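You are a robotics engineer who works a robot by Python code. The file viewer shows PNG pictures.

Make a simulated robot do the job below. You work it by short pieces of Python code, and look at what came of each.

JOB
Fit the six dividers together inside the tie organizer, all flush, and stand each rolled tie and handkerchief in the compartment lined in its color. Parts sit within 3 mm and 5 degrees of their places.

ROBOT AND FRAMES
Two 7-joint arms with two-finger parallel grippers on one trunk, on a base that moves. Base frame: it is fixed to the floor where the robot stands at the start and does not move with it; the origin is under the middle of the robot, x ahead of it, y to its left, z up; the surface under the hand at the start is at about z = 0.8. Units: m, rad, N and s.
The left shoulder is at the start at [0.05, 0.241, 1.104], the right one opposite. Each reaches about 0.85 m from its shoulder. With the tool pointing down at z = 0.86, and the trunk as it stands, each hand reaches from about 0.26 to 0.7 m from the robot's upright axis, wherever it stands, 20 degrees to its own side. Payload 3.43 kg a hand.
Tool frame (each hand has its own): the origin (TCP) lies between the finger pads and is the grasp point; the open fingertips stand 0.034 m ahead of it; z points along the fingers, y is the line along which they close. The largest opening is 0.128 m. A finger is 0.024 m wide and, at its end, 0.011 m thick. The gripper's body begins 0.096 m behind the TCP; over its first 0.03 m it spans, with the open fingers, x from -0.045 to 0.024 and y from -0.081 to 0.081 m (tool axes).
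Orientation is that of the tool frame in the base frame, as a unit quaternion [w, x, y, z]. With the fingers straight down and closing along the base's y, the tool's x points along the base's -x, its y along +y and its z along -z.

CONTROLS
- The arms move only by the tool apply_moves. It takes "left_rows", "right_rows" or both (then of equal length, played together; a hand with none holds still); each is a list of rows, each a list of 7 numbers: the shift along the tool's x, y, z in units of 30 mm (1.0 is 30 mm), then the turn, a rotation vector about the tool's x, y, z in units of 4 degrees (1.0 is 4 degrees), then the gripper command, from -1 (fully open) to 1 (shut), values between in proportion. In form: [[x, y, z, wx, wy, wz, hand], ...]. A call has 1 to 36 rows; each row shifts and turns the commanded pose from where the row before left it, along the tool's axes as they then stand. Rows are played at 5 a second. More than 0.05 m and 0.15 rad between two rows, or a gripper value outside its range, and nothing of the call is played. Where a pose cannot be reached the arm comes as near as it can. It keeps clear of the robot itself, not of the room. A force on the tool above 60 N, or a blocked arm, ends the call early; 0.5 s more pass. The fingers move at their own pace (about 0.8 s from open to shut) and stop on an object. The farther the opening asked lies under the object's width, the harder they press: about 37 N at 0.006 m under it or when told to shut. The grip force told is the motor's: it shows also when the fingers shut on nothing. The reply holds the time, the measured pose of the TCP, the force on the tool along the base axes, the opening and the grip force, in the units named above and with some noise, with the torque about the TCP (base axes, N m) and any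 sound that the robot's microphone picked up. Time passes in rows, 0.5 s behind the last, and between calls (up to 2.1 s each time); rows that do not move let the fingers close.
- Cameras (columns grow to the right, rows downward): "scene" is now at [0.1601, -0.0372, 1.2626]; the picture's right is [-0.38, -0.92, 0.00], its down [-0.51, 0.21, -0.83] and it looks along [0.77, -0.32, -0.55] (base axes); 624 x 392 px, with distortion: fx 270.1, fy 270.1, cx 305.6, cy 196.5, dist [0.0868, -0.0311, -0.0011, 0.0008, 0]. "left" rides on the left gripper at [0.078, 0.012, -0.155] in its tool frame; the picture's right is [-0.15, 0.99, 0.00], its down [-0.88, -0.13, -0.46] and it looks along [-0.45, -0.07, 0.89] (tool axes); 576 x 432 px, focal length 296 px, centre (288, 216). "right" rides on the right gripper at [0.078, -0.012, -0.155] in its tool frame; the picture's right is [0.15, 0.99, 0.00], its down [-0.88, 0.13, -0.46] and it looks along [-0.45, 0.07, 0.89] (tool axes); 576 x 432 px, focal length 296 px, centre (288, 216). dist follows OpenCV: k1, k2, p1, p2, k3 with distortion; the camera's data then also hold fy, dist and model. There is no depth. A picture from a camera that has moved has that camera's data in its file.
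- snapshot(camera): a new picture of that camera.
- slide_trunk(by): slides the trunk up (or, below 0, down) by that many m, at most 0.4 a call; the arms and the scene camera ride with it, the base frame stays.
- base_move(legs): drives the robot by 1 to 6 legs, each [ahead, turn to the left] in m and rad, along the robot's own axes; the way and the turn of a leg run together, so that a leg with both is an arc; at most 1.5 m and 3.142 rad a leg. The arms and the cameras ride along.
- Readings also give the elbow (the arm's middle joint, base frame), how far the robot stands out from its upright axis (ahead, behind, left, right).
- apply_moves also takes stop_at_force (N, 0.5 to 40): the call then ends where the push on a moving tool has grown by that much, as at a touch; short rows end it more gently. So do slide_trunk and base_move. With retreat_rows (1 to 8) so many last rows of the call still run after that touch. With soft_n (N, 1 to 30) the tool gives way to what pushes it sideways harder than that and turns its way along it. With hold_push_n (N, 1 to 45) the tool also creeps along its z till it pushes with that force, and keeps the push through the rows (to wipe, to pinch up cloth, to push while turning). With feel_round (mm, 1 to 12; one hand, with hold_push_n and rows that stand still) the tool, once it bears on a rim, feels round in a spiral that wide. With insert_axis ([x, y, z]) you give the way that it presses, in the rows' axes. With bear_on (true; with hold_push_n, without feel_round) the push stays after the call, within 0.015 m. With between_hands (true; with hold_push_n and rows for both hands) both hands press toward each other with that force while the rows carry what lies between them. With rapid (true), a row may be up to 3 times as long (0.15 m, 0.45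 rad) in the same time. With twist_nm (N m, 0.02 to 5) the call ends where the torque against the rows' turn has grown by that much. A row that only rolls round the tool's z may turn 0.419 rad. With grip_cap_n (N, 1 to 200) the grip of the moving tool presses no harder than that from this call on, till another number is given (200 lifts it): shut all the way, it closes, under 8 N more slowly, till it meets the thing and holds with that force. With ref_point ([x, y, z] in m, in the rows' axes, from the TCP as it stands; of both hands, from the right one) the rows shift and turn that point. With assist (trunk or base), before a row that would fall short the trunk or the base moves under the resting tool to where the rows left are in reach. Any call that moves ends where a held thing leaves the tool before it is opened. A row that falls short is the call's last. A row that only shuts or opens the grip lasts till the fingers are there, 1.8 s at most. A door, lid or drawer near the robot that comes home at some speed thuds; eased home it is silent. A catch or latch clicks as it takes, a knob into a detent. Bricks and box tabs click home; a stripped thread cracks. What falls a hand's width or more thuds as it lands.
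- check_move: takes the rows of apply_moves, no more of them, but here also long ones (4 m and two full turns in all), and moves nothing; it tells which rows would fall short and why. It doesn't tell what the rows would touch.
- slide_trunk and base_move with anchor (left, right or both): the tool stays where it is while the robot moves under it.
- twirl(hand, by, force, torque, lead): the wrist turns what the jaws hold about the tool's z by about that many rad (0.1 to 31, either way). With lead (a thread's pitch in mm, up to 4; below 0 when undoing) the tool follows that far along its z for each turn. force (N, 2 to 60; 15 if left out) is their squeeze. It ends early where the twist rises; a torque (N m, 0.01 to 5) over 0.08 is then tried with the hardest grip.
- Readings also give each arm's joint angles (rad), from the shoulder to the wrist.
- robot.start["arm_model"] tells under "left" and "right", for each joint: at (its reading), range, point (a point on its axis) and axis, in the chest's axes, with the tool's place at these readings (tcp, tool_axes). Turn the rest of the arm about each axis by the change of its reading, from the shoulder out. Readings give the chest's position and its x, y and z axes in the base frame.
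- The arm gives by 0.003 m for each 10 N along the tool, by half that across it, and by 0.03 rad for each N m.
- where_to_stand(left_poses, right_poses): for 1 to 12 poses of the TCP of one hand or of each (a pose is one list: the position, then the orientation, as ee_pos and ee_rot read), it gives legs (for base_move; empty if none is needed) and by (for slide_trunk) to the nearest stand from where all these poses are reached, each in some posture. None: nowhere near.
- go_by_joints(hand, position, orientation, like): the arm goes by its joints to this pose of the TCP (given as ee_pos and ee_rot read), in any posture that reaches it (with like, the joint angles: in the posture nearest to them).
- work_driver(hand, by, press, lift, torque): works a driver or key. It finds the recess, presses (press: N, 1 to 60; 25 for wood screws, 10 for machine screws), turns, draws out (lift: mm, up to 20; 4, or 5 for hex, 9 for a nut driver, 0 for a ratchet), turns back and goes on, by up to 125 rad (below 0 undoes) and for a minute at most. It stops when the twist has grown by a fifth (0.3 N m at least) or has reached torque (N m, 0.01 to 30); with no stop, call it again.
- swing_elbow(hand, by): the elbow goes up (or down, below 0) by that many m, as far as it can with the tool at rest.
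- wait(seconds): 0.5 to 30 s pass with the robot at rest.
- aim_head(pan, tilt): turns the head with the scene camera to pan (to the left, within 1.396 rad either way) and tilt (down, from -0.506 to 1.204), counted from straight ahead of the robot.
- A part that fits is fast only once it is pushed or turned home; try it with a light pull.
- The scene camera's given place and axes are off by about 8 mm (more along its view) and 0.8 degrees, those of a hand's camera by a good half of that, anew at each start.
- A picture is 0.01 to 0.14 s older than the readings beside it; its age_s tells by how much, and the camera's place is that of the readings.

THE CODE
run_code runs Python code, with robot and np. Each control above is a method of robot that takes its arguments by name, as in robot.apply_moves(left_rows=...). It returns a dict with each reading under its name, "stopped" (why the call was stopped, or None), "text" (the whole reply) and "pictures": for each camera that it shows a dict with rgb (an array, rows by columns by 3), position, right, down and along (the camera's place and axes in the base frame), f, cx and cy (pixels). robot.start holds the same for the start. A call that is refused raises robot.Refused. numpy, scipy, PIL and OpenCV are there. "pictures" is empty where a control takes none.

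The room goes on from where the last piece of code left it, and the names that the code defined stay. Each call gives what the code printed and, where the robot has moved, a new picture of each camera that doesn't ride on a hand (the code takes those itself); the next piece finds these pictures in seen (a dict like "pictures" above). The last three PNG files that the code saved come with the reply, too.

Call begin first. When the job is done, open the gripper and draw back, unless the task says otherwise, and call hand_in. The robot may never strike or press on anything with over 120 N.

Request:
begin()

```text
The code runs in /workdir/runs/start0.
time_s: 0.0
left_ee_pos: [0.3705, 0.0479, 1.1338]
left_ee_rot: [0.0, 0.0, 1.0, 0.0]
left_contact_force: [0.1, -0.6, 0.3]
left_torque: [-0.04, 0.0, 0.01]
left_grip_width: 0.1279
left_grip_force: 0.0
left_joint angles: [1.995, 0.293, -1.218, 1.58, 2.025, -2.007, 1.463]
left_elbow: [0.3241, 0.3138, 1.2334]
right_ee_pos: [0.3928, -0.2618, 1.105]
right_ee_rot: [0.0, 0.001, 1.0, 0.0]
right_contact_force: [0.9, -0.6, 0.9]
right_torque: [0.03, 0.01, 0.02]
right_grip_width: 0.128
right_grip_force: 0.1
right_joint angles: [-0.391, 2.396, 0.777, 1.768, -0.798, 1.6, -2.449]
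right_elbow: [0.1561, -0.4413, 1.3182]
trunk travel left (down, up): [-0.275, 0.126]
robot x, y, heading: [0.0014, 0.0044, -0.006]
stands out: [0.441, 0.28, 0.379, 0.516]
chest position: [0.0007, 0.0003, 1.1045]
chest axes: [[1.0, 0.0, 0.0], [0.0, 1.0, 0.0], [0.0, 0.0, 1.0]]
head pan, tilt: [-0.393, 0.586]
at 0 s; pictures: scene
```

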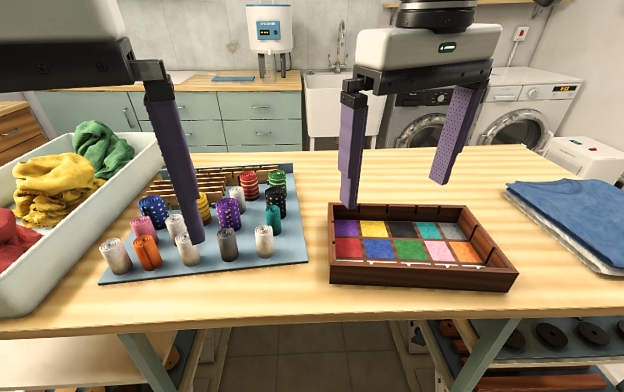

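```python
from PIL import Image
import cv2, json
print(robot.start.keys())
print(robot.start['arm_model'])
def save(p,name,scale=1):
    im=Image.fromarray(p['rgb'])
    if scale!=1: im=im.resize((int(im.width*scale),int(im.height*scale)),Image.LANCZOS)
    im.save(name)
for c in ['scene','left','right']:
    r=robot.snapshot(camera=c)
    p=r['pictures'][c]
    print({k:v for k,v in p.items() if k!='rgb'})
    save(p,c+'.png',2)
print(r['text'])
print(r.keys())
```

```text
dict_keys(['stopped', 'text', 'time_s', 'left_ee_pos', 'left_ee_rot', 'left_contact_force', 'left_torque', 'left_grip_width', 'left_grip_force', 'left_joint angles', 'left_elbow', 'right_ee_pos', 'right_ee_rot', 'right_contact_force', 'right_torque', 'right_grip_width', 'right_grip_force', 'right_joint angles', 'right_elbow', 'trunk travel left (down, up)', 'robot x, y, heading', 'stands out', 'chest position', 'chest axes', 'head pan, tilt', 'pictures', 'arm_model'])
{'left': {'at': [1.99404, 0.29374, -1.21772, 1.5797, 2.02441, -2.00783, 1.46259], 'range': [[-1.15192, 2.96706], [-0.40143, 2.56563], [-2.56563, 2.56563], [0.03491, 2.51327], [-2.86234, 2.86234], [-2.00713, 2.00713], [-3.00197, 3.00197]], 'point': [[0.05, 0.1767, 0.0], [0.05, 0.2411, 0.0], [0.1312, 0.2681, 0.0366], [0.3226, 0.3129, 0.1304], [0.3495, 0.2321, 0.179], [0.3695, 0.0484, 0.2653], [0.3695, 0.0483, 0.2103]], 'axis': [[0.0, -1.0, 0.0], [-0.4108, 0.0, 0.9117], [-0.8727, -0.2895, -0.3932], [0.4767, -0.3309, -0.8144], [-0.0979, 0.9007, -0.4233], [-0.9941, -0.108, 0.0001], [0.0001, 0.0, 1.0]], 'slides': [False, False, False, False, False, False, False], 'tcp': [0.3695, 0.0483, 0.0293], 'tool_axes': [[-1.0, 0.0, 0.0001], [0.0, 1.0, 0.0], [-0.0001, 0.0, -1.0]]}, 'right': {'at': [-0.39165, 2.39581, 0.77667, 1.76802, -0.79744, 1.60117,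 -2.44817], 'range': [[-1.15192, 2.96706], [-0.40143, 2.56563], [-2.56563, 2.56563], [0.03491, 2.51327], [-2.86234, 2.86234], [-2.00713, 2.00713], [-3.00197, 3.00197]], 'point': [[0.05, -0.1768, 0.0], [0.05, -0.2412, 0.0], [0.0761, -0.3043, 0.0631], [0.1537, -0.4412, 0.2138], [0.2364, -0.3913, 0.2308], [0.3934, -0.2611, 0.2371], [0.3934, -0.2611, 0.1821]], 'axis': [[0.0, -1.0, 0.0], [-0.9243, 0.0, 0.3817], [0.2804, -0.6786, 0.6789], [-0.4631, 0.5239, 0.7149], [0.7695, 0.6378, 0.031], [-0.6381, 0.7699, -0.0005], [0.0008, 0.0, -1.0]], 'slides': [False, False, False, False, False, False, False], 'tcp': [0.3936, -0.2611, 0.0011], 'tool_axes': [[-1.0, 0.0014, -0.0008], [0.0014, 1.0, 0.0], [0.0008, 0.0, -1.0]]}}
{'position': array([ 0.1601, -0.0372,  1.2626]), 'right': array([-0.3821, -0.9241,  0.    ]), 'down': array([-0.512 ,  0.2117, -0.8325]), 'along': array([ 0.7693, -0.3181, -0.554 ]), 'f': 270.1, 'cx': 305.6, 'cy': 196.5, 'fy': 270.1, 'dist': array([ 0.0868, -0.0311, -0.0011,  0.0008,  0.    ]), 'model': 'radial', 'age_s': 0.097}
{'position': array([0.2929, 0.0596, 1.2884]), 'right': array([ 1.461e-01,  9.892e-01, -4.000e-04]), 'down': array([ 0.8804, -0.1298,  0.4563]), 'along': array([ 0.4512, -0.067 , -0.8899]), 'f': 296.5, 'cx': 288.0, 'cy': 216.0, 'age_s': 0.118}
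{'position': array([ 0.3165, -0.2722,  1.2604]), 'right': array([-1.459e-01,  9.893e-01, -1.000e-04]), 'down': array([0.8801, 0.1299, 0.4568]), 'along': array([ 0.4519,  0.0666, -0.8896]), 'f': 296.5, 'cx': 288.0, 'cy': 216.0, 'age_s': 0.1}
taken
dict_keys(['stopped', 'text', 'taken', 'pictures'])
at 0 s; pictures: scene.png, left.png, right.png
```

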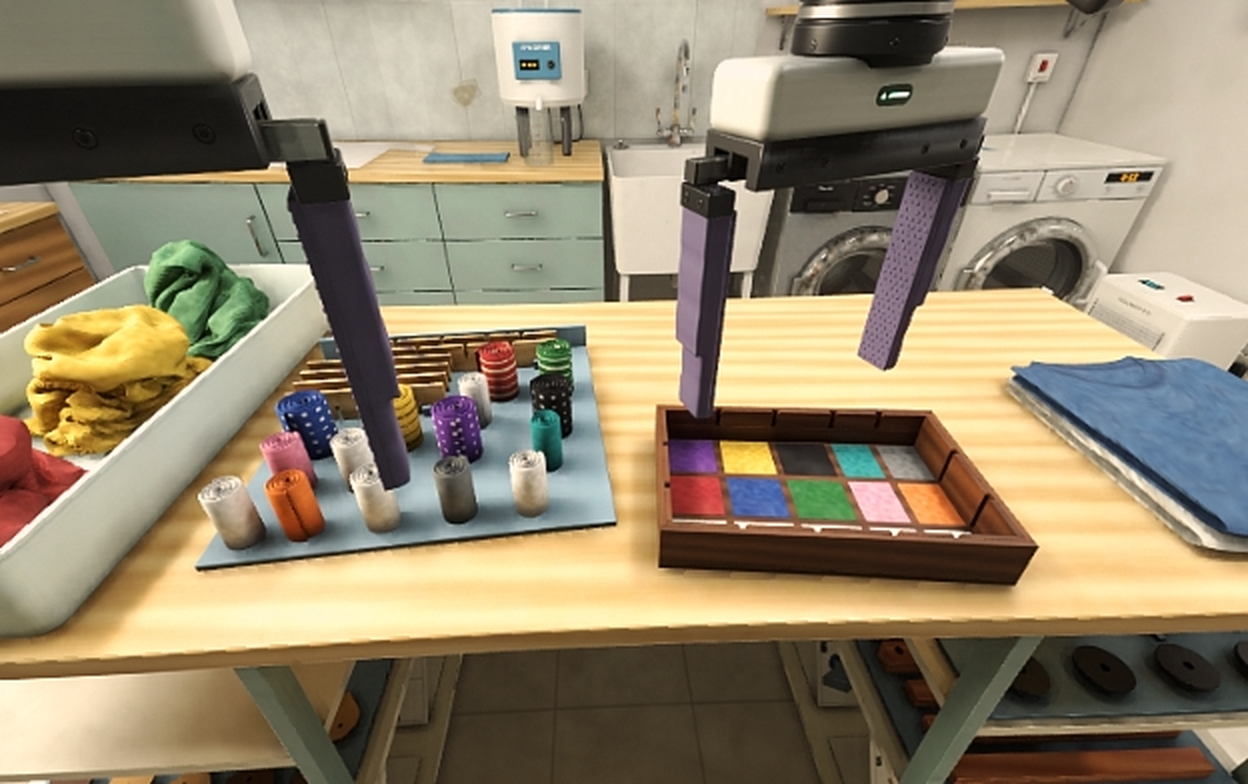

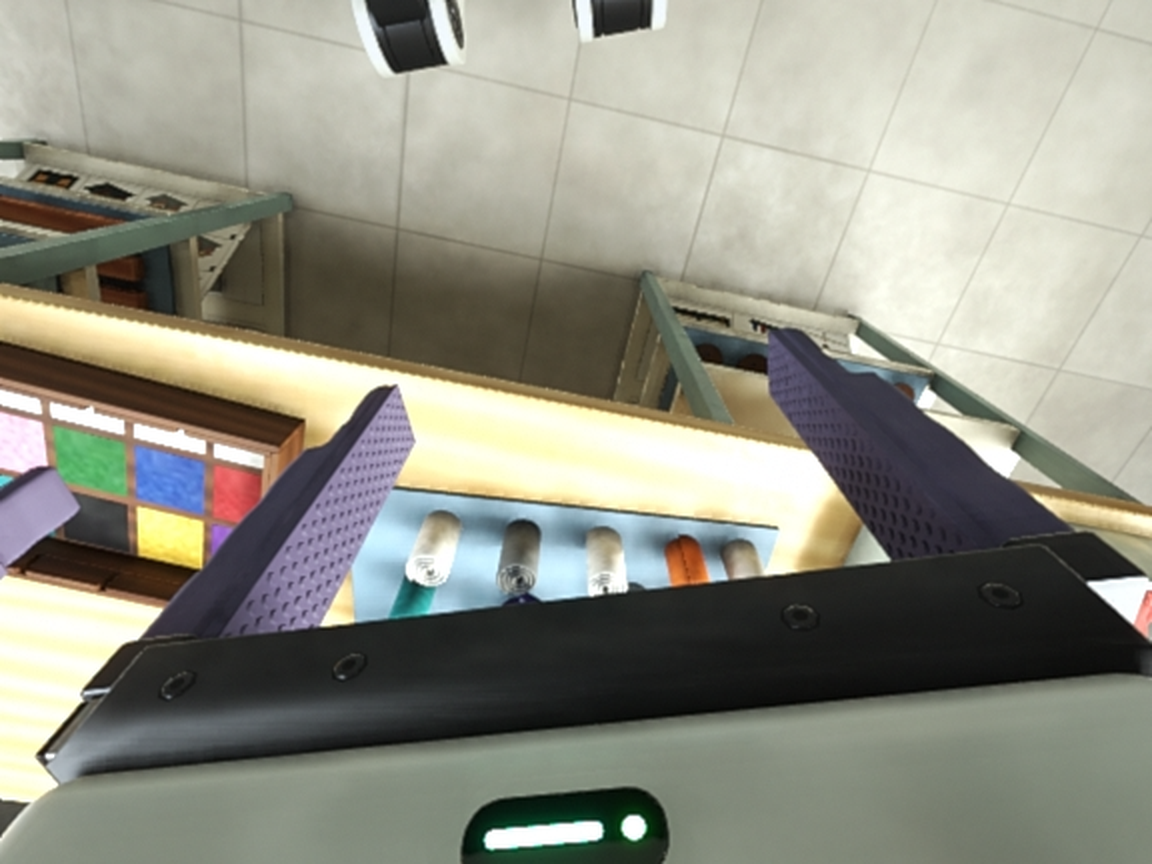

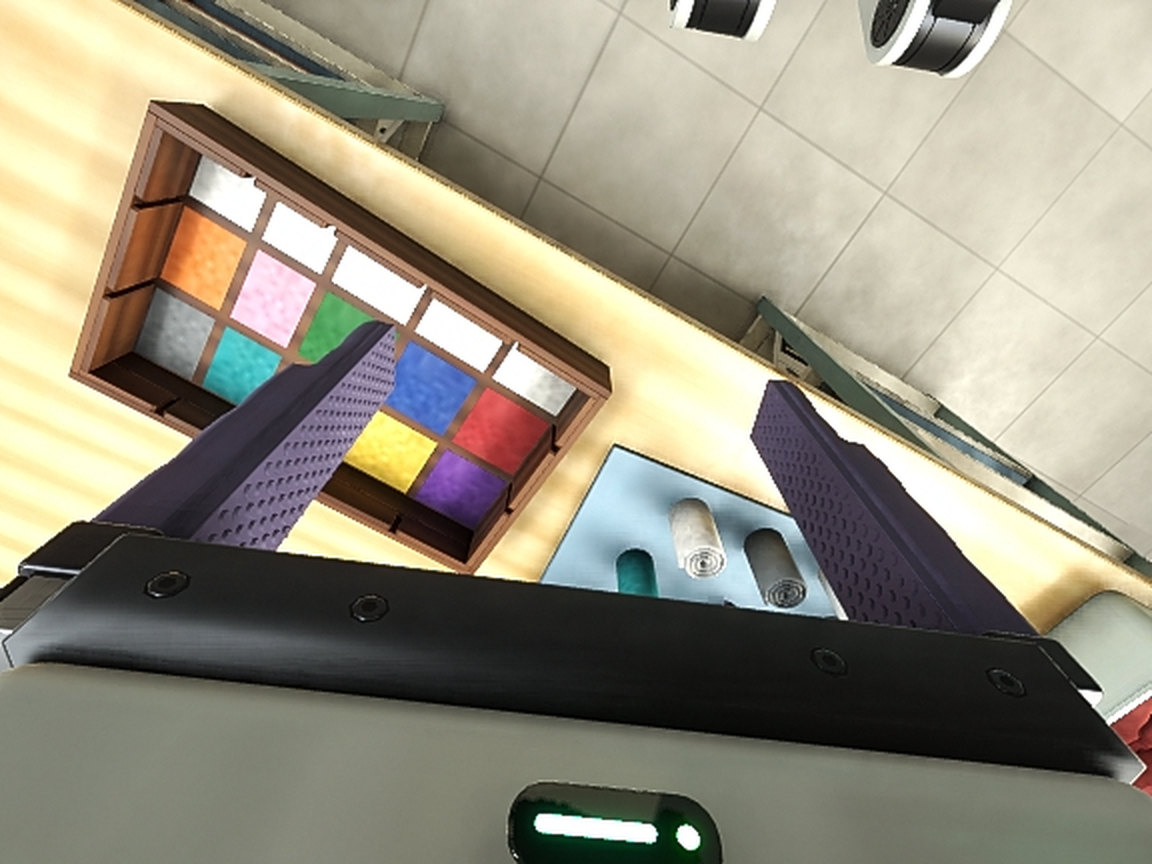

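```python
from scipy.spatial.transform import Rotation as Rot
np.set_printoptions(precision=4,suppress=True,linewidth=160)
def q2R(q): return Rot.from_quat([q[1],q[2],q[3],q[0]]).as_matrix()
def R2q(R):
    q=Rot.from_matrix(R).as_quat(); return [float(q[3]),float(q[0]),float(q[1]),float(q[2])]
def camR(p):
    M=np.array([p['right'],p['down'],p['along']]).T
    U,_,Vt=np.linalg.svd(M); return U@Vt
def ray(p,u,v):
    if 'dist' in p:
        K=np.array([[p['f'],0,p['cx']],[0,p['fy'],p['cy']],[0,0,1]])
        x,y=cv2.undistortPoints(np.array([[[u,v]]],float),K,np.array(p['dist'])).ravel()
    else:
        x=(u-p['cx'])/p['f']; y=(v-p['cy'])/p['f']
    d=camR(p)@np.array([x,y,1]); return d/np.linalg.norm(d)
def bp(p,u,v,z):
    d=ray(p,u,v); o=np.array(p['position']); return o+d*(z-o[2])/d[2]
def proj(p,X):
    X=np.atleast_2d(np.array(X,float)); c=(X-np.array(p['position']))@camR(p)
    x=c[:,0]/c[:,2]; y=c[:,1]/c[:,2]
    if 'dist' in p:
        k1,k2,p1,p2,k3=p['dist']; r2=x*x+y*y; s=1+k1*r2+k2*r2**2+k3*r2**3
        x,y=x*s+2*p1*x*y+p2*(r2+2*x*x), y*s+p1*(r2+2*y*y)+2*p2*x*y
    return np.stack([x*p['f']+p['cx'],y*p['f']+p['cy']],1)
S0=robot.snapshot(camera='scene')['pictures']['scene']
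for n,(u,v,z) in dict(tray_fl=(197,570,.8),tray_fr=(616,524,.8),tray_br=(585,340,.8),box_fl=(660,568,.8),box_fr=(1017,585,.8),box_tfl=(660,530,.85),box_tfr=(1036,546,.85),box_tbr=(932,410,.85),box_tbl=(657,405,.85),edgeL=(0,678,.8),edgeR=(1240,612,.8),edgeM=(620,628,.8),edgeBk=(800,295,.8),edgeBk2=(400,306,.8)).items():
    print(n,bp(S0,u/2,v/2,z))
im=Image.fromarray(S0['rgb']).crop((90,150,320,295)).resize((1380,870),Image.LANCZOS); im.save('a.png')
```

```text
tray_fl [0.664  0.2062 0.8   ]
tray_fr [ 0.5536 -0.2058  0.8   ]
tray_br [ 0.9806 -0.3251  0.8   ]
box_fl [ 0.4814 -0.2246  0.8   ]
box_fr [ 0.3364 -0.5399  0.8   ]
box_tfl [ 0.4873 -0.2249  0.85  ]
box_tfr [ 0.341  -0.5428  0.85  ]
box_tbr [ 0.539  -0.6391  0.85  ]
box_tbl [ 0.683  -0.3195  0.85  ]
edgeL [0.5998 0.3333 0.8   ]
edgeR [ 0.2419 -0.6992  0.8   ]
edgeM [ 0.436 -0.16   0.8  ]
edgeBk [ 0.9927 -0.8075  0.8   ]
edgeBk2 [ 1.2542 -0.032   0.8   ]
at 0 s; pictures: a.png
```

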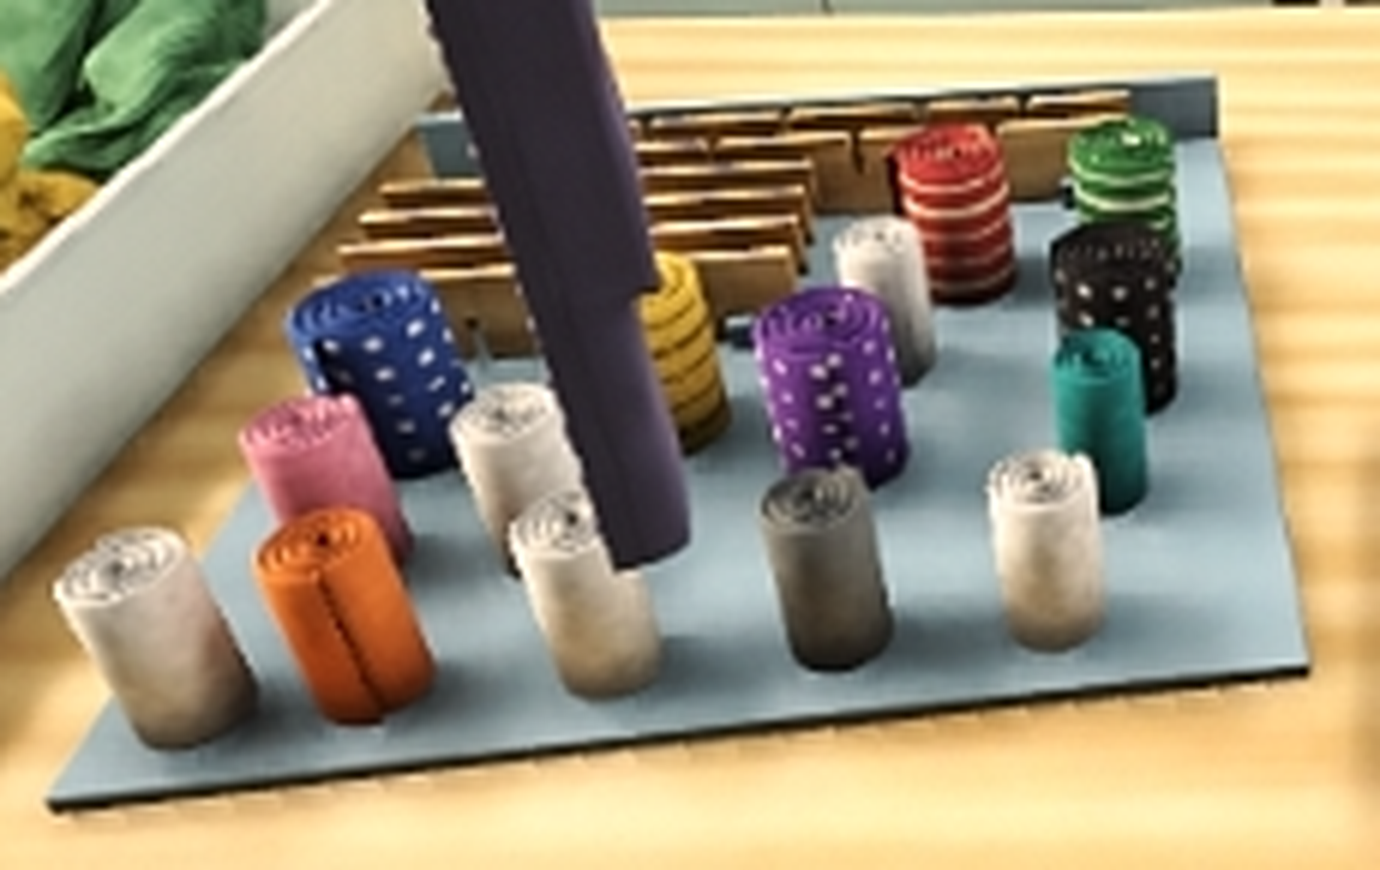

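```python
def zz(u,v): return (90+u/6,150+v/6)
for n,(u,v,z) in dict(far_r=(1130,95,.85),l2_r=(1100,120,.85),s1r=(815,162,.85),s4r=(795,250,.85),s4l=(340,250,.85),backr=(1215,78,.85),backl=(420,118,.85)).items():
    X=bp(S0,*zz(u,v),z); print(n,X, X[:2]@[.945,-.328], X[:2]@[.328,.945])
r=robot.aim_head(pan=-0.33,tilt=1.2)
print(r['text'])
p=robot.snapshot(camera='scene')['pictures']['scene']; save(p,'a.png',2); S1=p
```

```text
far_r [ 0.9372 -0.2607  0.85  ] 0.971121869440309 0.06107640340310963
l2_r [ 0.9154 -0.2368  0.85  ] 0.9427134685755371 0.0764302895349638
s1r [ 0.9262 -0.0892  0.85  ] 0.9044625189097378 0.21952390821932377
s4r [ 0.8449 -0.0675  0.85  ] 0.8205288784963685 0.2133716993404312
s4l [0.9227 0.1228 0.85  ] 0.831671868232721 0.418694939004277
backr [ 0.9389 -0.3113  0.85  ] 0.9893497017936858 0.01380523029320153
backl [1.0497 0.0928 0.85  ] 0.9615728025312701 0.4319931817378652
time_s: 1.4
left_ee_pos: [0.3705, 0.048, 1.1338]
left_ee_rot: [0.0, 0.0, 1.0, 0.0]
left_contact_force: [-0.2, -0.2, -0.2]
left_torque: [-0.03, 0.0, 0.02]
left_grip_width: 0.1279
left_grip_force: 0.0
left_joint angles: [1.995, 0.293, -1.218, 1.58, 2.025, -2.007, 1.463]
left_elbow: [0.3241, 0.3138, 1.2334]
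right_ee_pos: [0.3928, -0.2618, 1.105]
right_ee_rot: [0.0, 0.001, 1.0, 0.0]
right_contact_force: [0.4, -0.4, 1.2]
right_torque: [-0.05, -0.03, -0.03]
right_grip_width: 0.128
right_grip_force: 0.2
right_joint angles: [-0.391, 2.396, 0.777, 1.768, -0.798, 1.6, -2.449]
right_elbow: [0.1561, -0.4413, 1.3182]
trunk travel left (down, up): [-0.275, 0.126]
robot x, y, heading: [0.0014, 0.0044, -0.006]
stands out: [0.441, 0.28, 0.379, 0.516]
chest position: [0.0007, 0.0003, 1.1045]
chest axes: [[1.0, 0.0, 0.0], [0.0, 1.0, 0.0], [0.0, 0.0, 1.0]]
head pan, tilt: [-0.33, 1.199]
at 1 s; pictures: scene, a.png
```

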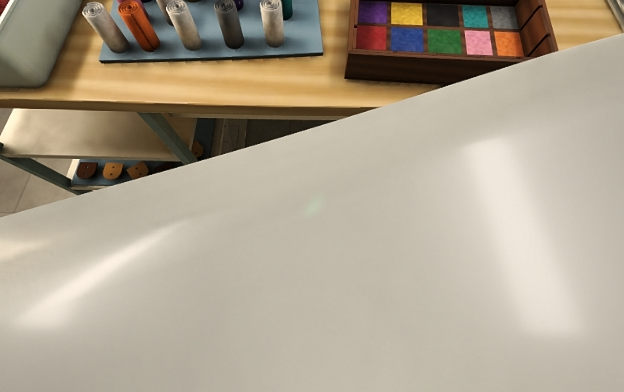

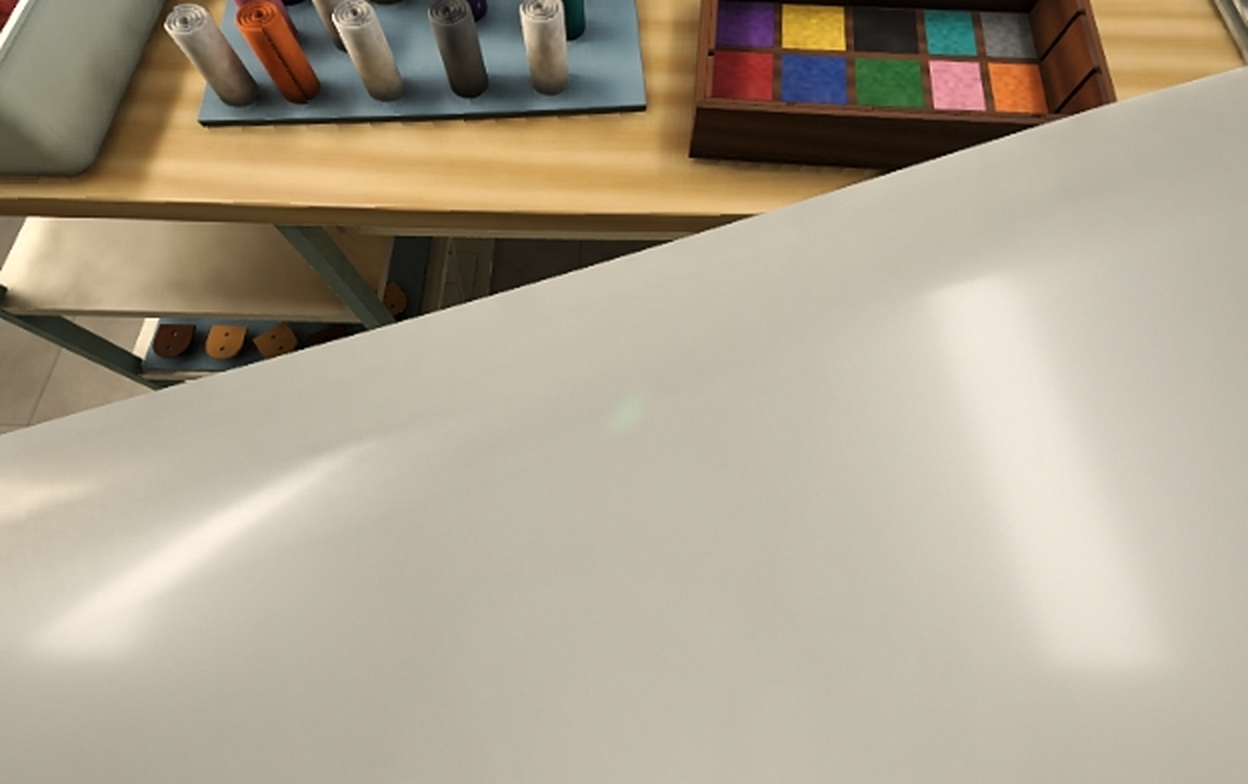

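```python
robot.aim_head(pan=-0.33,tilt=0.6)
L0=robot.snapshot(camera='left')['pictures']['left']; R0=robot.snapshot(camera='right')['pictures']['right']
nn=np.array([.945,-.328]); tt=np.array([.328,.945])
def show(n,X): print(n,X,'n=%.3f t=%.3f'%(X[:2]@nn,X[:2]@tt))
for n,(u,v,z) in dict(legL=(645,272,0),legR=(290,200,0),legLL=(855,317,0),legRR=(40,145,0),w1=(410,72,0.06),w2=(620,36,0.06)).items(): show(n,bp(L0,u/2,v/2,z))
for n,(u,v,z) in dict(legL=(762,298,0),legR=(442,112,0),w1=(720,36,0.06),w2=(930,72,0.06)).items(): show(n,bp(R0,u/2,v/2,z))
def Rdown(yaw):
    return Rot.from_euler('z',yaw).as_matrix()@np.array([[-1,0,0],[0,1,0],[0,0,-1.]])
for yaw in [-0.26+np.pi/2,-0.26-np.pi/2]:
    q=R2q(Rdown(yaw))
    for kw in ['left_poses','right_poses']:
        r=robot.where_to_stand(**{kw:[[0.97,-0.11,0.86]+q,[0.97,-0.11,0.96]+q]})
        print(yaw,kw,r['text'])
```

```text
legL [0.5863 0.1653 0.    ] n=0.500 t=0.349
legR [ 0.3368 -0.5355  0.    ] n=0.494 t=-0.396
legLL [0.7528 0.6173 0.    ] n=0.509 t=0.830
legRR [ 0.1689 -0.9829  0.    ] n=0.482 t=-0.873
w1 [ 0.1623 -0.2195  0.06  ] n=0.225 t=-0.154
w2 [0.1635 0.1553 0.06  ] n=0.104 t=0.200
legL [0.5796 0.169  0.    ] n=0.492 t=0.350
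legR [ 0.3276 -0.5241  0.    ] n=0.481 t=-0.388
w1 [ 0.1444 -0.051   0.06  ] n=0.153 t=-0.001
w2 [0.1422 0.3227 0.06  ] n=0.028 t=0.352
1.3107963267948965 left_poses legs: [[0.0, -0.321], [0.2372, 0.0], [0.0, -1.25]]
by: 0.0
1.3107963267948965 right_poses legs: [[0.3, 0.0], [0.0, 1.047]]
by: -0.1
-1.8307963267948966 left_poses legs: [[0.0, -0.321], [0.2372, 0.0], [0.0, -1.25]]
by: 0.0
-1.8307963267948966 right_poses legs: [[0.3, 0.0], [0.0, 1.047]]
by: -0.1
at 3 s; pictures: scene
```

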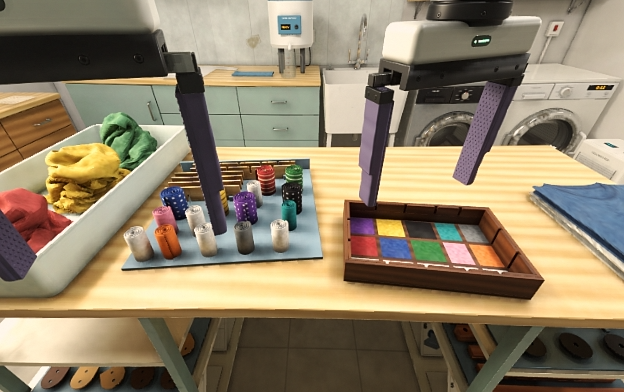

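```python
ST={}
GR={'left':-1.0,'right':-1.0}
def upd(r):
    for k,v in r.items():
        if k not in('pictures','text'): ST[k]=v
    return r
upd(robot.wait(seconds=0.5))
def pose(h): return np.array(ST[h+'_ee_pos'],float), q2R(ST[h+'_ee_rot'])
def w2g(w): return float(np.clip(1-2*w/0.128,-1,1))
def mkrows(p0,R0,p1,R1,g,step=0.03,astep=0.1,smooth=True,nmin=1):
    dp=np.array(p1)-p0; rv=Rot.from_matrix(R0.T@R1).as_rotvec()
    n=max(nmin,int(np.ceil(max(np.linalg.norm(dp)/step,np.linalg.norm(rv)/astep)-1e-9)))
    w=[1.0]*n
    if smooth and n>=2: w=[0.5]+[1.0]*(n-1)+[0.5]
    w=np.array(w)/np.sum(w); s=np.concatenate([[0],np.cumsum(w)])
    rows=[]
    for i in range(len(w)):
        Ri=R0@Rot.from_rotvec(rv*s[i]).as_matrix()
        rows.append([float(x) for x in list(Ri.T@dp*w[i]/0.03)+list(rv*w[i]/np.radians(4))+[g]])
    return rows
def play(h,rows,**kw):
    r=None
    for i in range(0,len(rows),36):
        r=upd(robot.apply_moves(**{h+'_rows':rows[i:i+36]},**kw))
        if r['stopped']: print('STOPPED:',r['stopped']); break
    return r
def move(h,p1=None,R1=None,g=None,step=0.03,astep=0.1,smooth=True,verbose=True,**kw):
    p0,R0=pose(h)
    if p1 is None:p1=p0
    if R1 is None:R1=R0
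    if g is not None: GR[h]=g
    r=play(h,mkrows(p0,R0,np.array(p1,float),R1,GR[h],step,astep,smooth),**kw)
    p,R=pose(h)
    if verbose: print(h,'at',p,'err mm',((p-p1)*1000).round(1),'rot err deg',np.degrees(Rot.from_matrix(R@R1.T).as_rotvec()).round(2),'F',ST[h+'_contact_force'],'w',ST[h+'_grip_width'])
    return r
def chk(h,p1,R1):
    p0,R0=pose(h)
    r=robot.check_move(**{h+'_rows':mkrows(p0,R0,np.array(p1,float),R1,GR[h],0.04,0.12)[:36]})
    return r
def snap(c):
    return robot.snapshot(camera=c)['pictures'][c]
# right hand: pitch fingers back toward the robot by 45 deg
Rb=Rot.from_euler('y',np.radians(50)).as_matrix()@Rdown(0)
print(Rb)
r=chk('right',[0.40,-0.26,1.08],Rb); print(r['text']); print(r.keys())
r=chk('right',[0.40,-0.26,1.08],Rot.from_euler('y',np.radians(25)).as_matrix()@Rdown(0)); print(r['text'])
```

```text
[[-0.6428  0.     -0.766 ]
 [ 0.      1.      0.    ]
 [ 0.766   0.     -0.6428]]
right hand would fall short: row 6, 7, 8 (row 6: joint 2, 6 at its end (1 is at the shoulder); short by 0.002 m and 0.07 rad; the last pose is in reach with the trunk moved by 0.1 m; with assist the robot looks for a place from which the rows are in reach)
dict_keys(['stopped', 'text', 'right hand would fall short', 'pictures'])
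every row is in reach
at 3 s; pictures: scene
```

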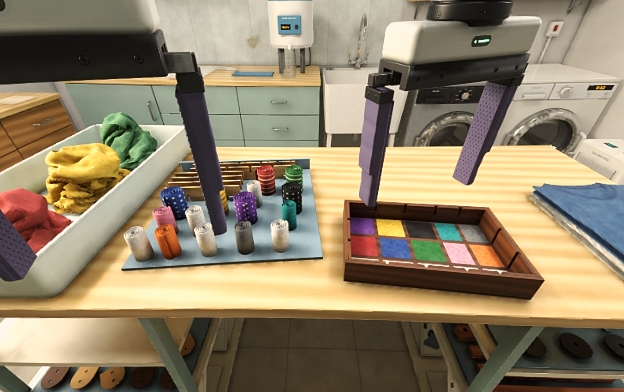

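```python
Rb=Rot.from_euler('y',np.radians(32)).as_matrix()@Rdown(0)
print(chk('right',[0.37,-0.26,1.09],Rb)['text'])
move('right',[0.37,-0.26,1.09],Rb)
R1=snap('right'); save(R1,'a.png',2); print(R1['position'],R1['along'])
```

```text
every row is in reach
right at [ 0.373  -0.2584  1.0881] err mm [ 3.   1.6 -1.9] rot err deg [ 0.11  0.05 -0.03] F [0.6, 0.5, -0.6] w 0.128
[ 0.3885 -0.2704  1.2624] [-0.088   0.0715 -0.9936]
at 5 s; pictures: scene, a.png
```

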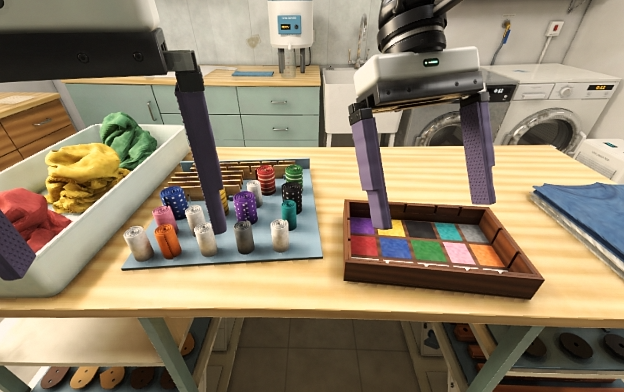

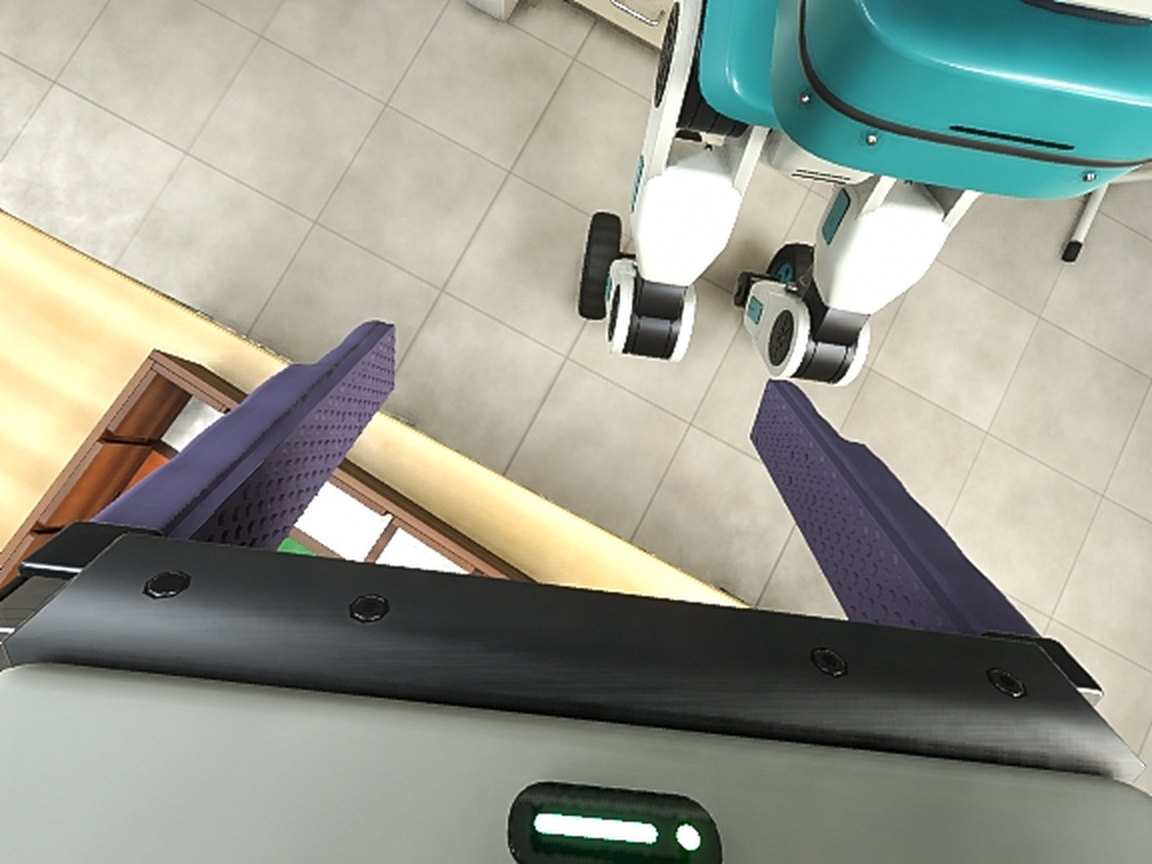

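```python
for i in range(3):
    r=upd(robot.wait(seconds=0.5)); print(ST['right_ee_pos'],ST['left_ee_pos'],ST['chest position'],ST['robot x, y, heading'],ST['chest axes'][0])
AM=robot.start['arm_model']
def fk(h,q,full=False):
    m=AM[h]; T=np.eye(4); pts=[];axs=[]
    for i in range(7):
        a=np.array(m['axis'][i]); a=a/np.linalg.norm(a); p=np.array(m['point'][i])
        pts.append(T[:3,:3]@p+T[:3,3]); axs.append(T[:3,:3]@a)
        Ri=Rot.from_rotvec(a*(q[i]-m['at'][i])).as_matrix()
        Ti=np.eye(4); Ti[:3,:3]=Ri; Ti[:3,3]=p-Ri@p; T=T@Ti
    P=T[:3,:3]@np.array(m['tcp'])+T[:3,3]; R=T[:3,:3]@np.array(m['tool_axes']).T
    return (P,R,np.array(pts),np.array(axs)) if full else (P,R)
P,R=fk('right',ST['right_joint angles']); print(P+ST['chest position'],R, pose('right'))
print(ST['stands out'])
# trunk extent
for n,(u,v) in dict(a=(715,115),b=(800,150),c=(1000,195),d=(850,165)).items():
    for z in [0.75,0.85,0.95]: print(n,z,bp(R1,u/2,v/2,z))
for n,(u,v) in dict(w=(595,315),w2=(600,215)).items(): print(n,bp(R1,u/2,v/2,0.1))
```

```text
[0.3728, -0.2583, 1.0884] [0.3705, 0.0479, 1.1338] [0.0005, -0.0001, 1.1035] [0.0014, 0.0044, -0.006] [1.0, 0.0, 0.0]
[0.3727, -0.2584, 1.0885] [0.3705, 0.048, 1.1338] [0.0005, -0.0001, 1.1035] [0.0014, 0.0044, -0.006] [1.0, 0.0, 0.0]
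[0.3727, -0.2584, 1.0885] [0.3705, 0.048, 1.1338] [0.0005, -0.0001, 1.1035] [0.0014, 0.0044, -0.006] [1.0, 0.0, 0.0]
[ 0.3725 -0.2591  1.0894] [[-0.8498  0.0016 -0.5271]
 [ 0.0002  1.      0.0027]
 [ 0.5271  0.0022 -0.8498]] (array([ 0.3727, -0.2584,  1.0885]), array([[-0.8499,  0.0005, -0.5269],
       [-0.0005,  1.    ,  0.0019],
       [ 0.5269,  0.0019, -0.8499]]))
[0.554, 0.28, 0.379, 0.477]
a 0.75 [ 0.034  -0.1417  0.75  ]
a 0.85 [ 0.1032 -0.1668  0.85  ]
a 0.95 [ 0.1723 -0.192   0.95  ]
b 0.75 [ 0.0538 -0.058   0.75  ]
b 0.85 [ 0.1191 -0.0995  0.85  ]
b 0.95 [ 0.1844 -0.1409  0.95  ]
c 0.75 [0.0648 0.1418 0.75  ]
c 0.85 [0.1279 0.0614 0.85  ]
c 0.95 [ 0.1911 -0.0191  0.95  ]
d 0.75 [ 0.0601 -0.0086  0.75  ]
d 0.85 [ 0.1242 -0.0597  0.85  ]
d 0.95 [ 0.1883 -0.1108  0.95  ]
w [ 0.0466 -0.1779  0.1   ]
w2 [-0.1611 -0.1928  0.1   ]
at 7 s; pictures: scene
```

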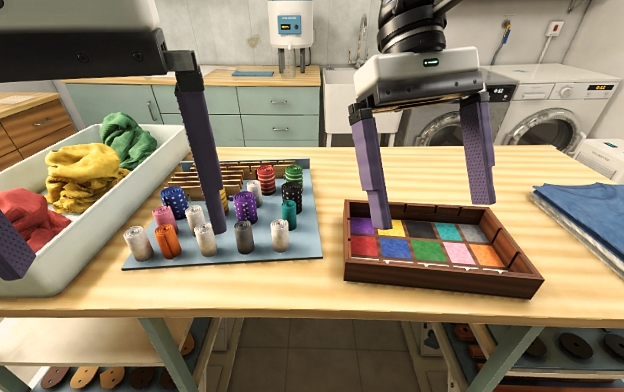

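```python
from scipy.optimize import least_squares
def ik(h,P,R,q0,wm=0.01):
    rg=np.array(AM[h]['range']); mid=rg.mean(1); half=(rg[:,1]-rg[:,0])/2
    def f(q):
        p,r=fk(h,q)
        return np.concatenate([(p-P)*10,Rot.from_matrix(r@R.T).as_rotvec()*2,wm*((q-mid)/half)**5])
    s=least_squares(f,np.clip(q0,rg[:,0]+1e-3,rg[:,1]-1e-3),bounds=(rg[:,0],rg[:,1]),max_nfev=60)
    p,r=fk(h,s.x)
    return s.x,np.linalg.norm(p-P),np.min(np.minimum(s.x-rg[:,0],rg[:,1]-s.x))
TH=-0.334
def nt(n,t,z): return np.array([n*np.cos(TH)-t*np.sin(TH),n*np.sin(TH)+t*np.cos(TH),z])
def tonT(X): return np.array([X[0]*np.cos(TH)+X[1]*np.sin(TH),-X[0]*np.sin(TH)+X[1]*np.cos(TH)])
keys={'fardiv':(0.97,0.23,0.87,-np.pi/2),'fardivUp':(0.97,0.23,0.98,-np.pi/2),'shortdiv':(0.9,0.32,0.87,-np.pi/2),'boxlong':(0.58,-0.23,0.87,-np.pi/2),'boxlongUp':(0.58,-0.23,0.98,-np.pi/2),'boxshL':(0.62,-0.13,0.87,0),'boxshR':(0.6,-0.33,0.87,0),'cellFR':(0.68,-0.37,0.88,0),'cellNL':(0.56,-0.1,0.88,0),'rollN':(0.63,0.07,0.88,0),'rollL':(0.62,0.39,0.88,0)}
for th,t0 in [(-30,-0.02),(-45,-0.02),(-60,0.02)]:
  for zc in [1.1045,1.2]:
    hd=TH+np.radians(th); B=nt(0.215,t0,zc); Rz=Rot.from_euler('z',hd).as_matrix()
    print('--',th,t0,zc)
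    for k,(n,t,z,yw) in keys.items():
        q,e,m=ik('left',Rz.T@(nt(n,t,z)-B),Rz.T@Rdown(TH+yw),np.array(ST['left_joint angles']))
        print('%10s'%k,q.round(2),'e %.3f m %.2f'%(e,m), 'elb z %.2f'%(fk('left',q,True)[2][3][2]+zc))
```

```text
-- -30 -0.02 1.1045
    fardiv [ 1.62  0.93 -1.69  0.6   1.65 -1.55 -1.38] e 0.000 m 0.46 elb z 1.11
  fardivUp [ 1.87  0.82 -1.85  0.41  1.7  -1.73 -1.47] e 0.000 m 0.28 elb z 1.17
  shortdiv [ 1.65  1.34 -1.67  1.08  1.6  -1.56 -1.31] e 0.000 m 0.45 elb z 1.11
   boxlong [ 1.74  0.22 -1.76  1.66  1.73 -1.4   0.36] e 0.000 m 0.60 elb z 1.15
 boxlongUp [ 2.01  0.21 -1.75  1.59  2.   -1.49  0.27] e 0.000 m 0.52 elb z 1.23
    boxshL [ 1.76  0.57 -1.78  1.93  1.68 -1.41  1.86] e 0.000 m 0.58 elb z 1.15
    boxshR [ 1.66 -0.09 -1.71  1.1   1.72 -1.48  1.7 ] e 0.000 m 0.31 elb z 1.13
    cellFR [ 1.59 -0.4  -1.57  0.27  1.58 -1.58  1.19] e 0.001 m 0.00 elb z 1.11
    cellNL [ 1.82  0.59 -1.79  2.17  1.7  -1.39  2.07] e 0.000 m 0.34 elb z 1.17
     rollN [ 1.77  1.31 -1.74  2.36  1.62 -1.55  1.57] e 0.000 m 0.15 elb z 1.12
     rollL [ 1.28  2.33 -1.44  2.13  1.7  -1.4   0.32] e 0.000 m 0.23 elb z 1.16
-- -30 -0.02 1.2
    fardiv [ 1.35  0.86 -1.48  0.48  1.57 -1.41 -1.44] e 0.000 m 0.44 elb z 1.15
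  fardivUp [ 1.65  0.92 -1.71  0.59  1.66 -1.57 -1.38] e 0.000 m 0.44 elb z 1.21
  shortdiv [ 1.24  1.3  -1.44  1.02  1.6  -1.36 -1.34] e 0.000 m 0.65 elb z 1.17
   boxlong [ 1.47  0.21 -1.75  1.61  1.47 -1.37  0.37] e 0.000 m 0.62 elb z 1.17
 boxlongUp [ 1.78  0.22 -1.76  1.65  1.76 -1.41  0.35] e 0.000 m 0.60 elb z 1.26
    boxshL [ 1.46  0.56 -1.74  1.88  1.41 -1.38  1.87] e 0.000 m 0.62 elb z 1.17
    boxshR [ 1.42 -0.11 -1.66  1.04  1.48 -1.43  1.69] e 0.000 m 0.29 elb z 1.15
    cellFR [ 1.41 -0.4  -1.57  0.26  1.47 -1.42  1.19] e 0.004 m 0.00 elb z 1.16
    cellNL [ 1.47  0.59 -1.77  2.13  1.37 -1.4   2.09] e 0.000 m 0.38 elb z 1.17
     rollN [ 1.28  1.28 -1.59  2.32  1.31 -1.41  1.58] e 0.000 m 0.20 elb z 1.17
     rollL [ 1.01  2.21 -1.64  2.09  1.62 -0.95  0.38] e 0.000 m 0.36 elb z 1.29
-- -45 -0.02 1.1045
    fardiv [ 1.59  1.46 -1.58  0.95  1.57 -1.57 -1.29] e 0.000 m 0.43 elb z 1.11
  fardivUp [ 2.16  1.37 -1.91  0.85  1.49 -1.82 -1.34] e 0.000 m 0.18 elb z 1.14
  shortdiv [ 1.31  1.8  -1.4   1.23  1.65 -1.52 -1.35] e 0.000 m 0.49 elb z 1.12
   boxlong [ 1.76  0.57 -1.78  1.93  1.68 -1.42  0.55] e 0.000 m 0.58 elb z 1.15
 boxlongUp [ 2.06  0.56 -1.79  1.86  1.98 -1.5   0.46] e 0.000 m 0.51 elb z 1.23
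    boxshL [ 1.76  0.95 -1.78  2.19  1.63 -1.46  2.01] e 0.000 m 0.33 elb z 1.14
    boxshR [ 1.72  0.3  -1.77  1.47  1.73 -1.43  1.92] e 0.000 m 0.58 elb z 1.14
    cellFR [ 1.67  0.21 -1.72  1.03  1.72 -1.51  1.6 ] e 0.000 m 0.50 elb z 1.13
    cellNL [ 1.83  0.94 -1.8   2.41  1.66 -1.45  2.23] e 0.000 m 0.11 elb z 1.15
     rollN [ 1.52  1.79 -1.47  2.51  1.65 -1.6   1.51] e 0.005 m 0.00 elb z 1.11
     rollL [ 1.89  2.57 -1.51  1.98  1.43 -2.01  0.17] e 0.023 m 0.00 elb z 1.03
-- -45 -0.02 1.2
    fardiv [ 1.12  1.4  -1.36  0.88  1.66 -1.34 -1.32] e 0.000 m 0.67 elb z 1.17
  fardivUp [ 1.67  1.46 -1.62  0.95  1.56 -1.61 -1.3 ] e 0.000 m 0.40 elb z 1.20
  shortdiv [ 1.29  1.73 -1.7   1.18  1.78 -1.22 -1.38] e 0.000 m 0.79 elb z 1.21
   boxlong [ 1.46  0.57 -1.74  1.88  1.41 -1.38  0.55] e 0.000 m 0.63 elb z 1.17
 boxlongUp [ 1.8   0.57 -1.78  1.93  1.72 -1.42  0.54] e 0.000 m 0.58 elb z 1.26
    boxshL [ 1.38  0.94 -1.69  2.13  1.33 -1.4   2.01] e 0.000 m 0.38 elb z 1.16
    boxshR [ 1.46  0.29 -1.72  1.42  1.49 -1.38  1.93] e 0.000 m 0.63 elb z 1.16
    cellFR [ 1.46  0.19 -1.66  0.99  1.54 -1.41  1.59] e 0.000 m 0.59 elb z 1.16
    cellNL [ 1.38  0.94 -1.71  2.36  1.28 -1.44  2.23] e 0.000 m 0.15 elb z 1.16
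     rollN [ 0.45  1.78 -0.95  2.5   1.28 -1.13  1.64] e 0.000 m 0.01 elb z 1.25
     rollL [ 0.53  2.42 -1.88  2.06  2.25 -0.41 -0.17] e 0.000 m 0.15 elb z 1.39
-- -60 0.02 1.1045
    fardiv [ 1.23  1.86 -1.39  1.12  1.72 -1.48 -1.26] e 0.000 m 0.53 elb z 1.13
  fardivUp [ 0.67  1.96 -0.82  1.04  1.89 -1.62 -1.31] e 0.000 m 0.38 elb z 1.19
  shortdiv [ 1.14  2.17 -1.52  1.34  1.88 -1.33 -1.39] e 0.000 m 0.40 elb z 1.17
   boxlong [ 1.75  0.84 -1.78  2.04  1.65 -1.45  0.66] e 0.000 m 0.47 elb z 1.14
 boxlongUp [ 2.1   0.81 -1.84  1.97  1.95 -1.55  0.59] e 0.000 m 0.46 elb z 1.22
    boxshL [ 1.74  1.24 -1.75  2.3   1.6  -1.52  2.11] e 0.000 m 0.21 elb z 1.12
    boxshR [ 1.73  0.59 -1.78  1.6   1.7  -1.44  2.04] e 0.000 m 0.56 elb z 1.14
    cellFR [ 1.7   0.53 -1.76  1.23  1.72 -1.49  1.73] e 0.000 m 0.51 elb z 1.14
    cellNL [ 1.81  1.2  -1.78  2.51  1.64 -1.51  2.35] e 0.000 m 0.00 elb z 1.13
     rollN [ 1.59  2.11 -1.53  2.51  1.71 -1.64  1.46] e 0.018 m 0.00 elb z 1.10
     rollL [ 0.29  2.57 -2.06  2.    2.86 -0.59 -0.69] e 0.028 m 0.00 elb z 1.34
-- -60 0.02 1.2
    fardiv [ 1.42  1.78 -1.84  1.06  1.81 -1.23 -1.29] e 0.000 m 0.73 elb z 1.20
  fardivUp [ 1.06  1.87 -1.26  1.12  1.79 -1.47 -1.26] e 0.000 m 0.54 elb z 1.24
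  shortdiv [ 1.26  2.07 -1.84  1.29  1.89 -1.1  -1.4 ] e 0.000 m 0.50 elb z 1.24
   boxlong [ 1.42  0.83 -1.71  1.99  1.38 -1.39  0.66] e 0.000 m 0.52 elb z 1.16
 boxlongUp [ 1.8   0.84 -1.79  2.04  1.69 -1.46  0.65] e 0.000 m 0.47 elb z 1.25
    boxshL [ 1.26  1.21 -1.58  2.25  1.29 -1.41  2.11] e 0.000 m 0.26 elb z 1.16
    boxshR [ 1.45  0.58 -1.69  1.56  1.47 -1.38  2.04] e 0.000 m 0.63 elb z 1.16
    cellFR [ 1.47  0.52 -1.67  1.19  1.54 -1.39  1.72] e 0.000 m 0.61 elb z 1.17
    cellNL [ 1.24  1.18 -1.6   2.46  1.23 -1.46  2.35] e 0.000 m 0.05 elb z 1.16
     rollN [ 0.83  2.02 -1.46  2.51  1.34 -1.    1.61] e 0.011 m 0.00 elb z 1.28
     rollL [-0.09  2.17 -2.14  2.06  1.21  0.59  1.1 ] e 0.000 m 0.40 elb z 1.36
at 7 s; pictures: none, as the robot has not moved
```

```python
move('right',[0.39,-0.26,1.11],Rdown(0))
r=upd(robot.slide_trunk(by=0.05)); print(r['stopped'])
r=upd(robot.base_move(legs=[[0,-0.427],[0.21,0],[0,-0.54]]))
print(r['text'])
r=upd(robot.aim_head(pan=0.62,tilt=0.7))
S2=snap('scene'); save(S2,'a.png',2)
L2=snap('left'); save(L2,'b.png',2)
```

```text
right at [ 0.3883 -0.2594  1.1117] err mm [-1.7  0.6  1.7] rot err deg [-0.23  0.23 -0.11] F [-0.6, -0.4, 0.6] w 0.128
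None
time_s: 14.2
left_ee_pos: [0.4406, -0.3645, 1.1826]
left_ee_rot: [0.0, 0.467, 0.884, 0.0]
left_contact_force: [-1.4, -0.5, -0.8]
left_torque: [-0.01, -0.02, 0.01]
left_grip_width: 0.1279
left_grip_force: 0.1
left_joint angles: [2.0, 0.291, -1.218, 1.574, 2.028, -2.011, 1.461]
left_elbow: [0.6322, -0.1761, 1.2835]
right_ee_pos: [0.1961, -0.5541, 1.1614]
right_ee_rot: [-0.003, 0.467, 0.884, -0.001]
right_contact_force: [0.1, -0.4, -0.6]
right_torque: [0.03, -0.01, -0.02]
right_grip_width: 0.128
right_grip_force: 0.1
right_joint angles: [-0.417, 2.372, 0.85, 1.761, -0.813, 1.66, -2.416]
right_elbow: [-0.0869, -0.4674, 1.3584]
trunk travel left (down, up): [-0.323, 0.078]
robot x, y, heading: [0.1887, -0.0863, -0.968]
stands out: [0.437, 0.28, 0.378, 0.521]
chest position: [0.1903, -0.0881, 1.1511]
chest axes: [[0.5642, -0.8256, 0.0], [0.8256, 0.5642, 0.0002], [-0.0002, -0.0001, 1.0]]
head pan, tilt: [-0.33, 0.599]
at 16 s; pictures: scene, a.png, b.png
```

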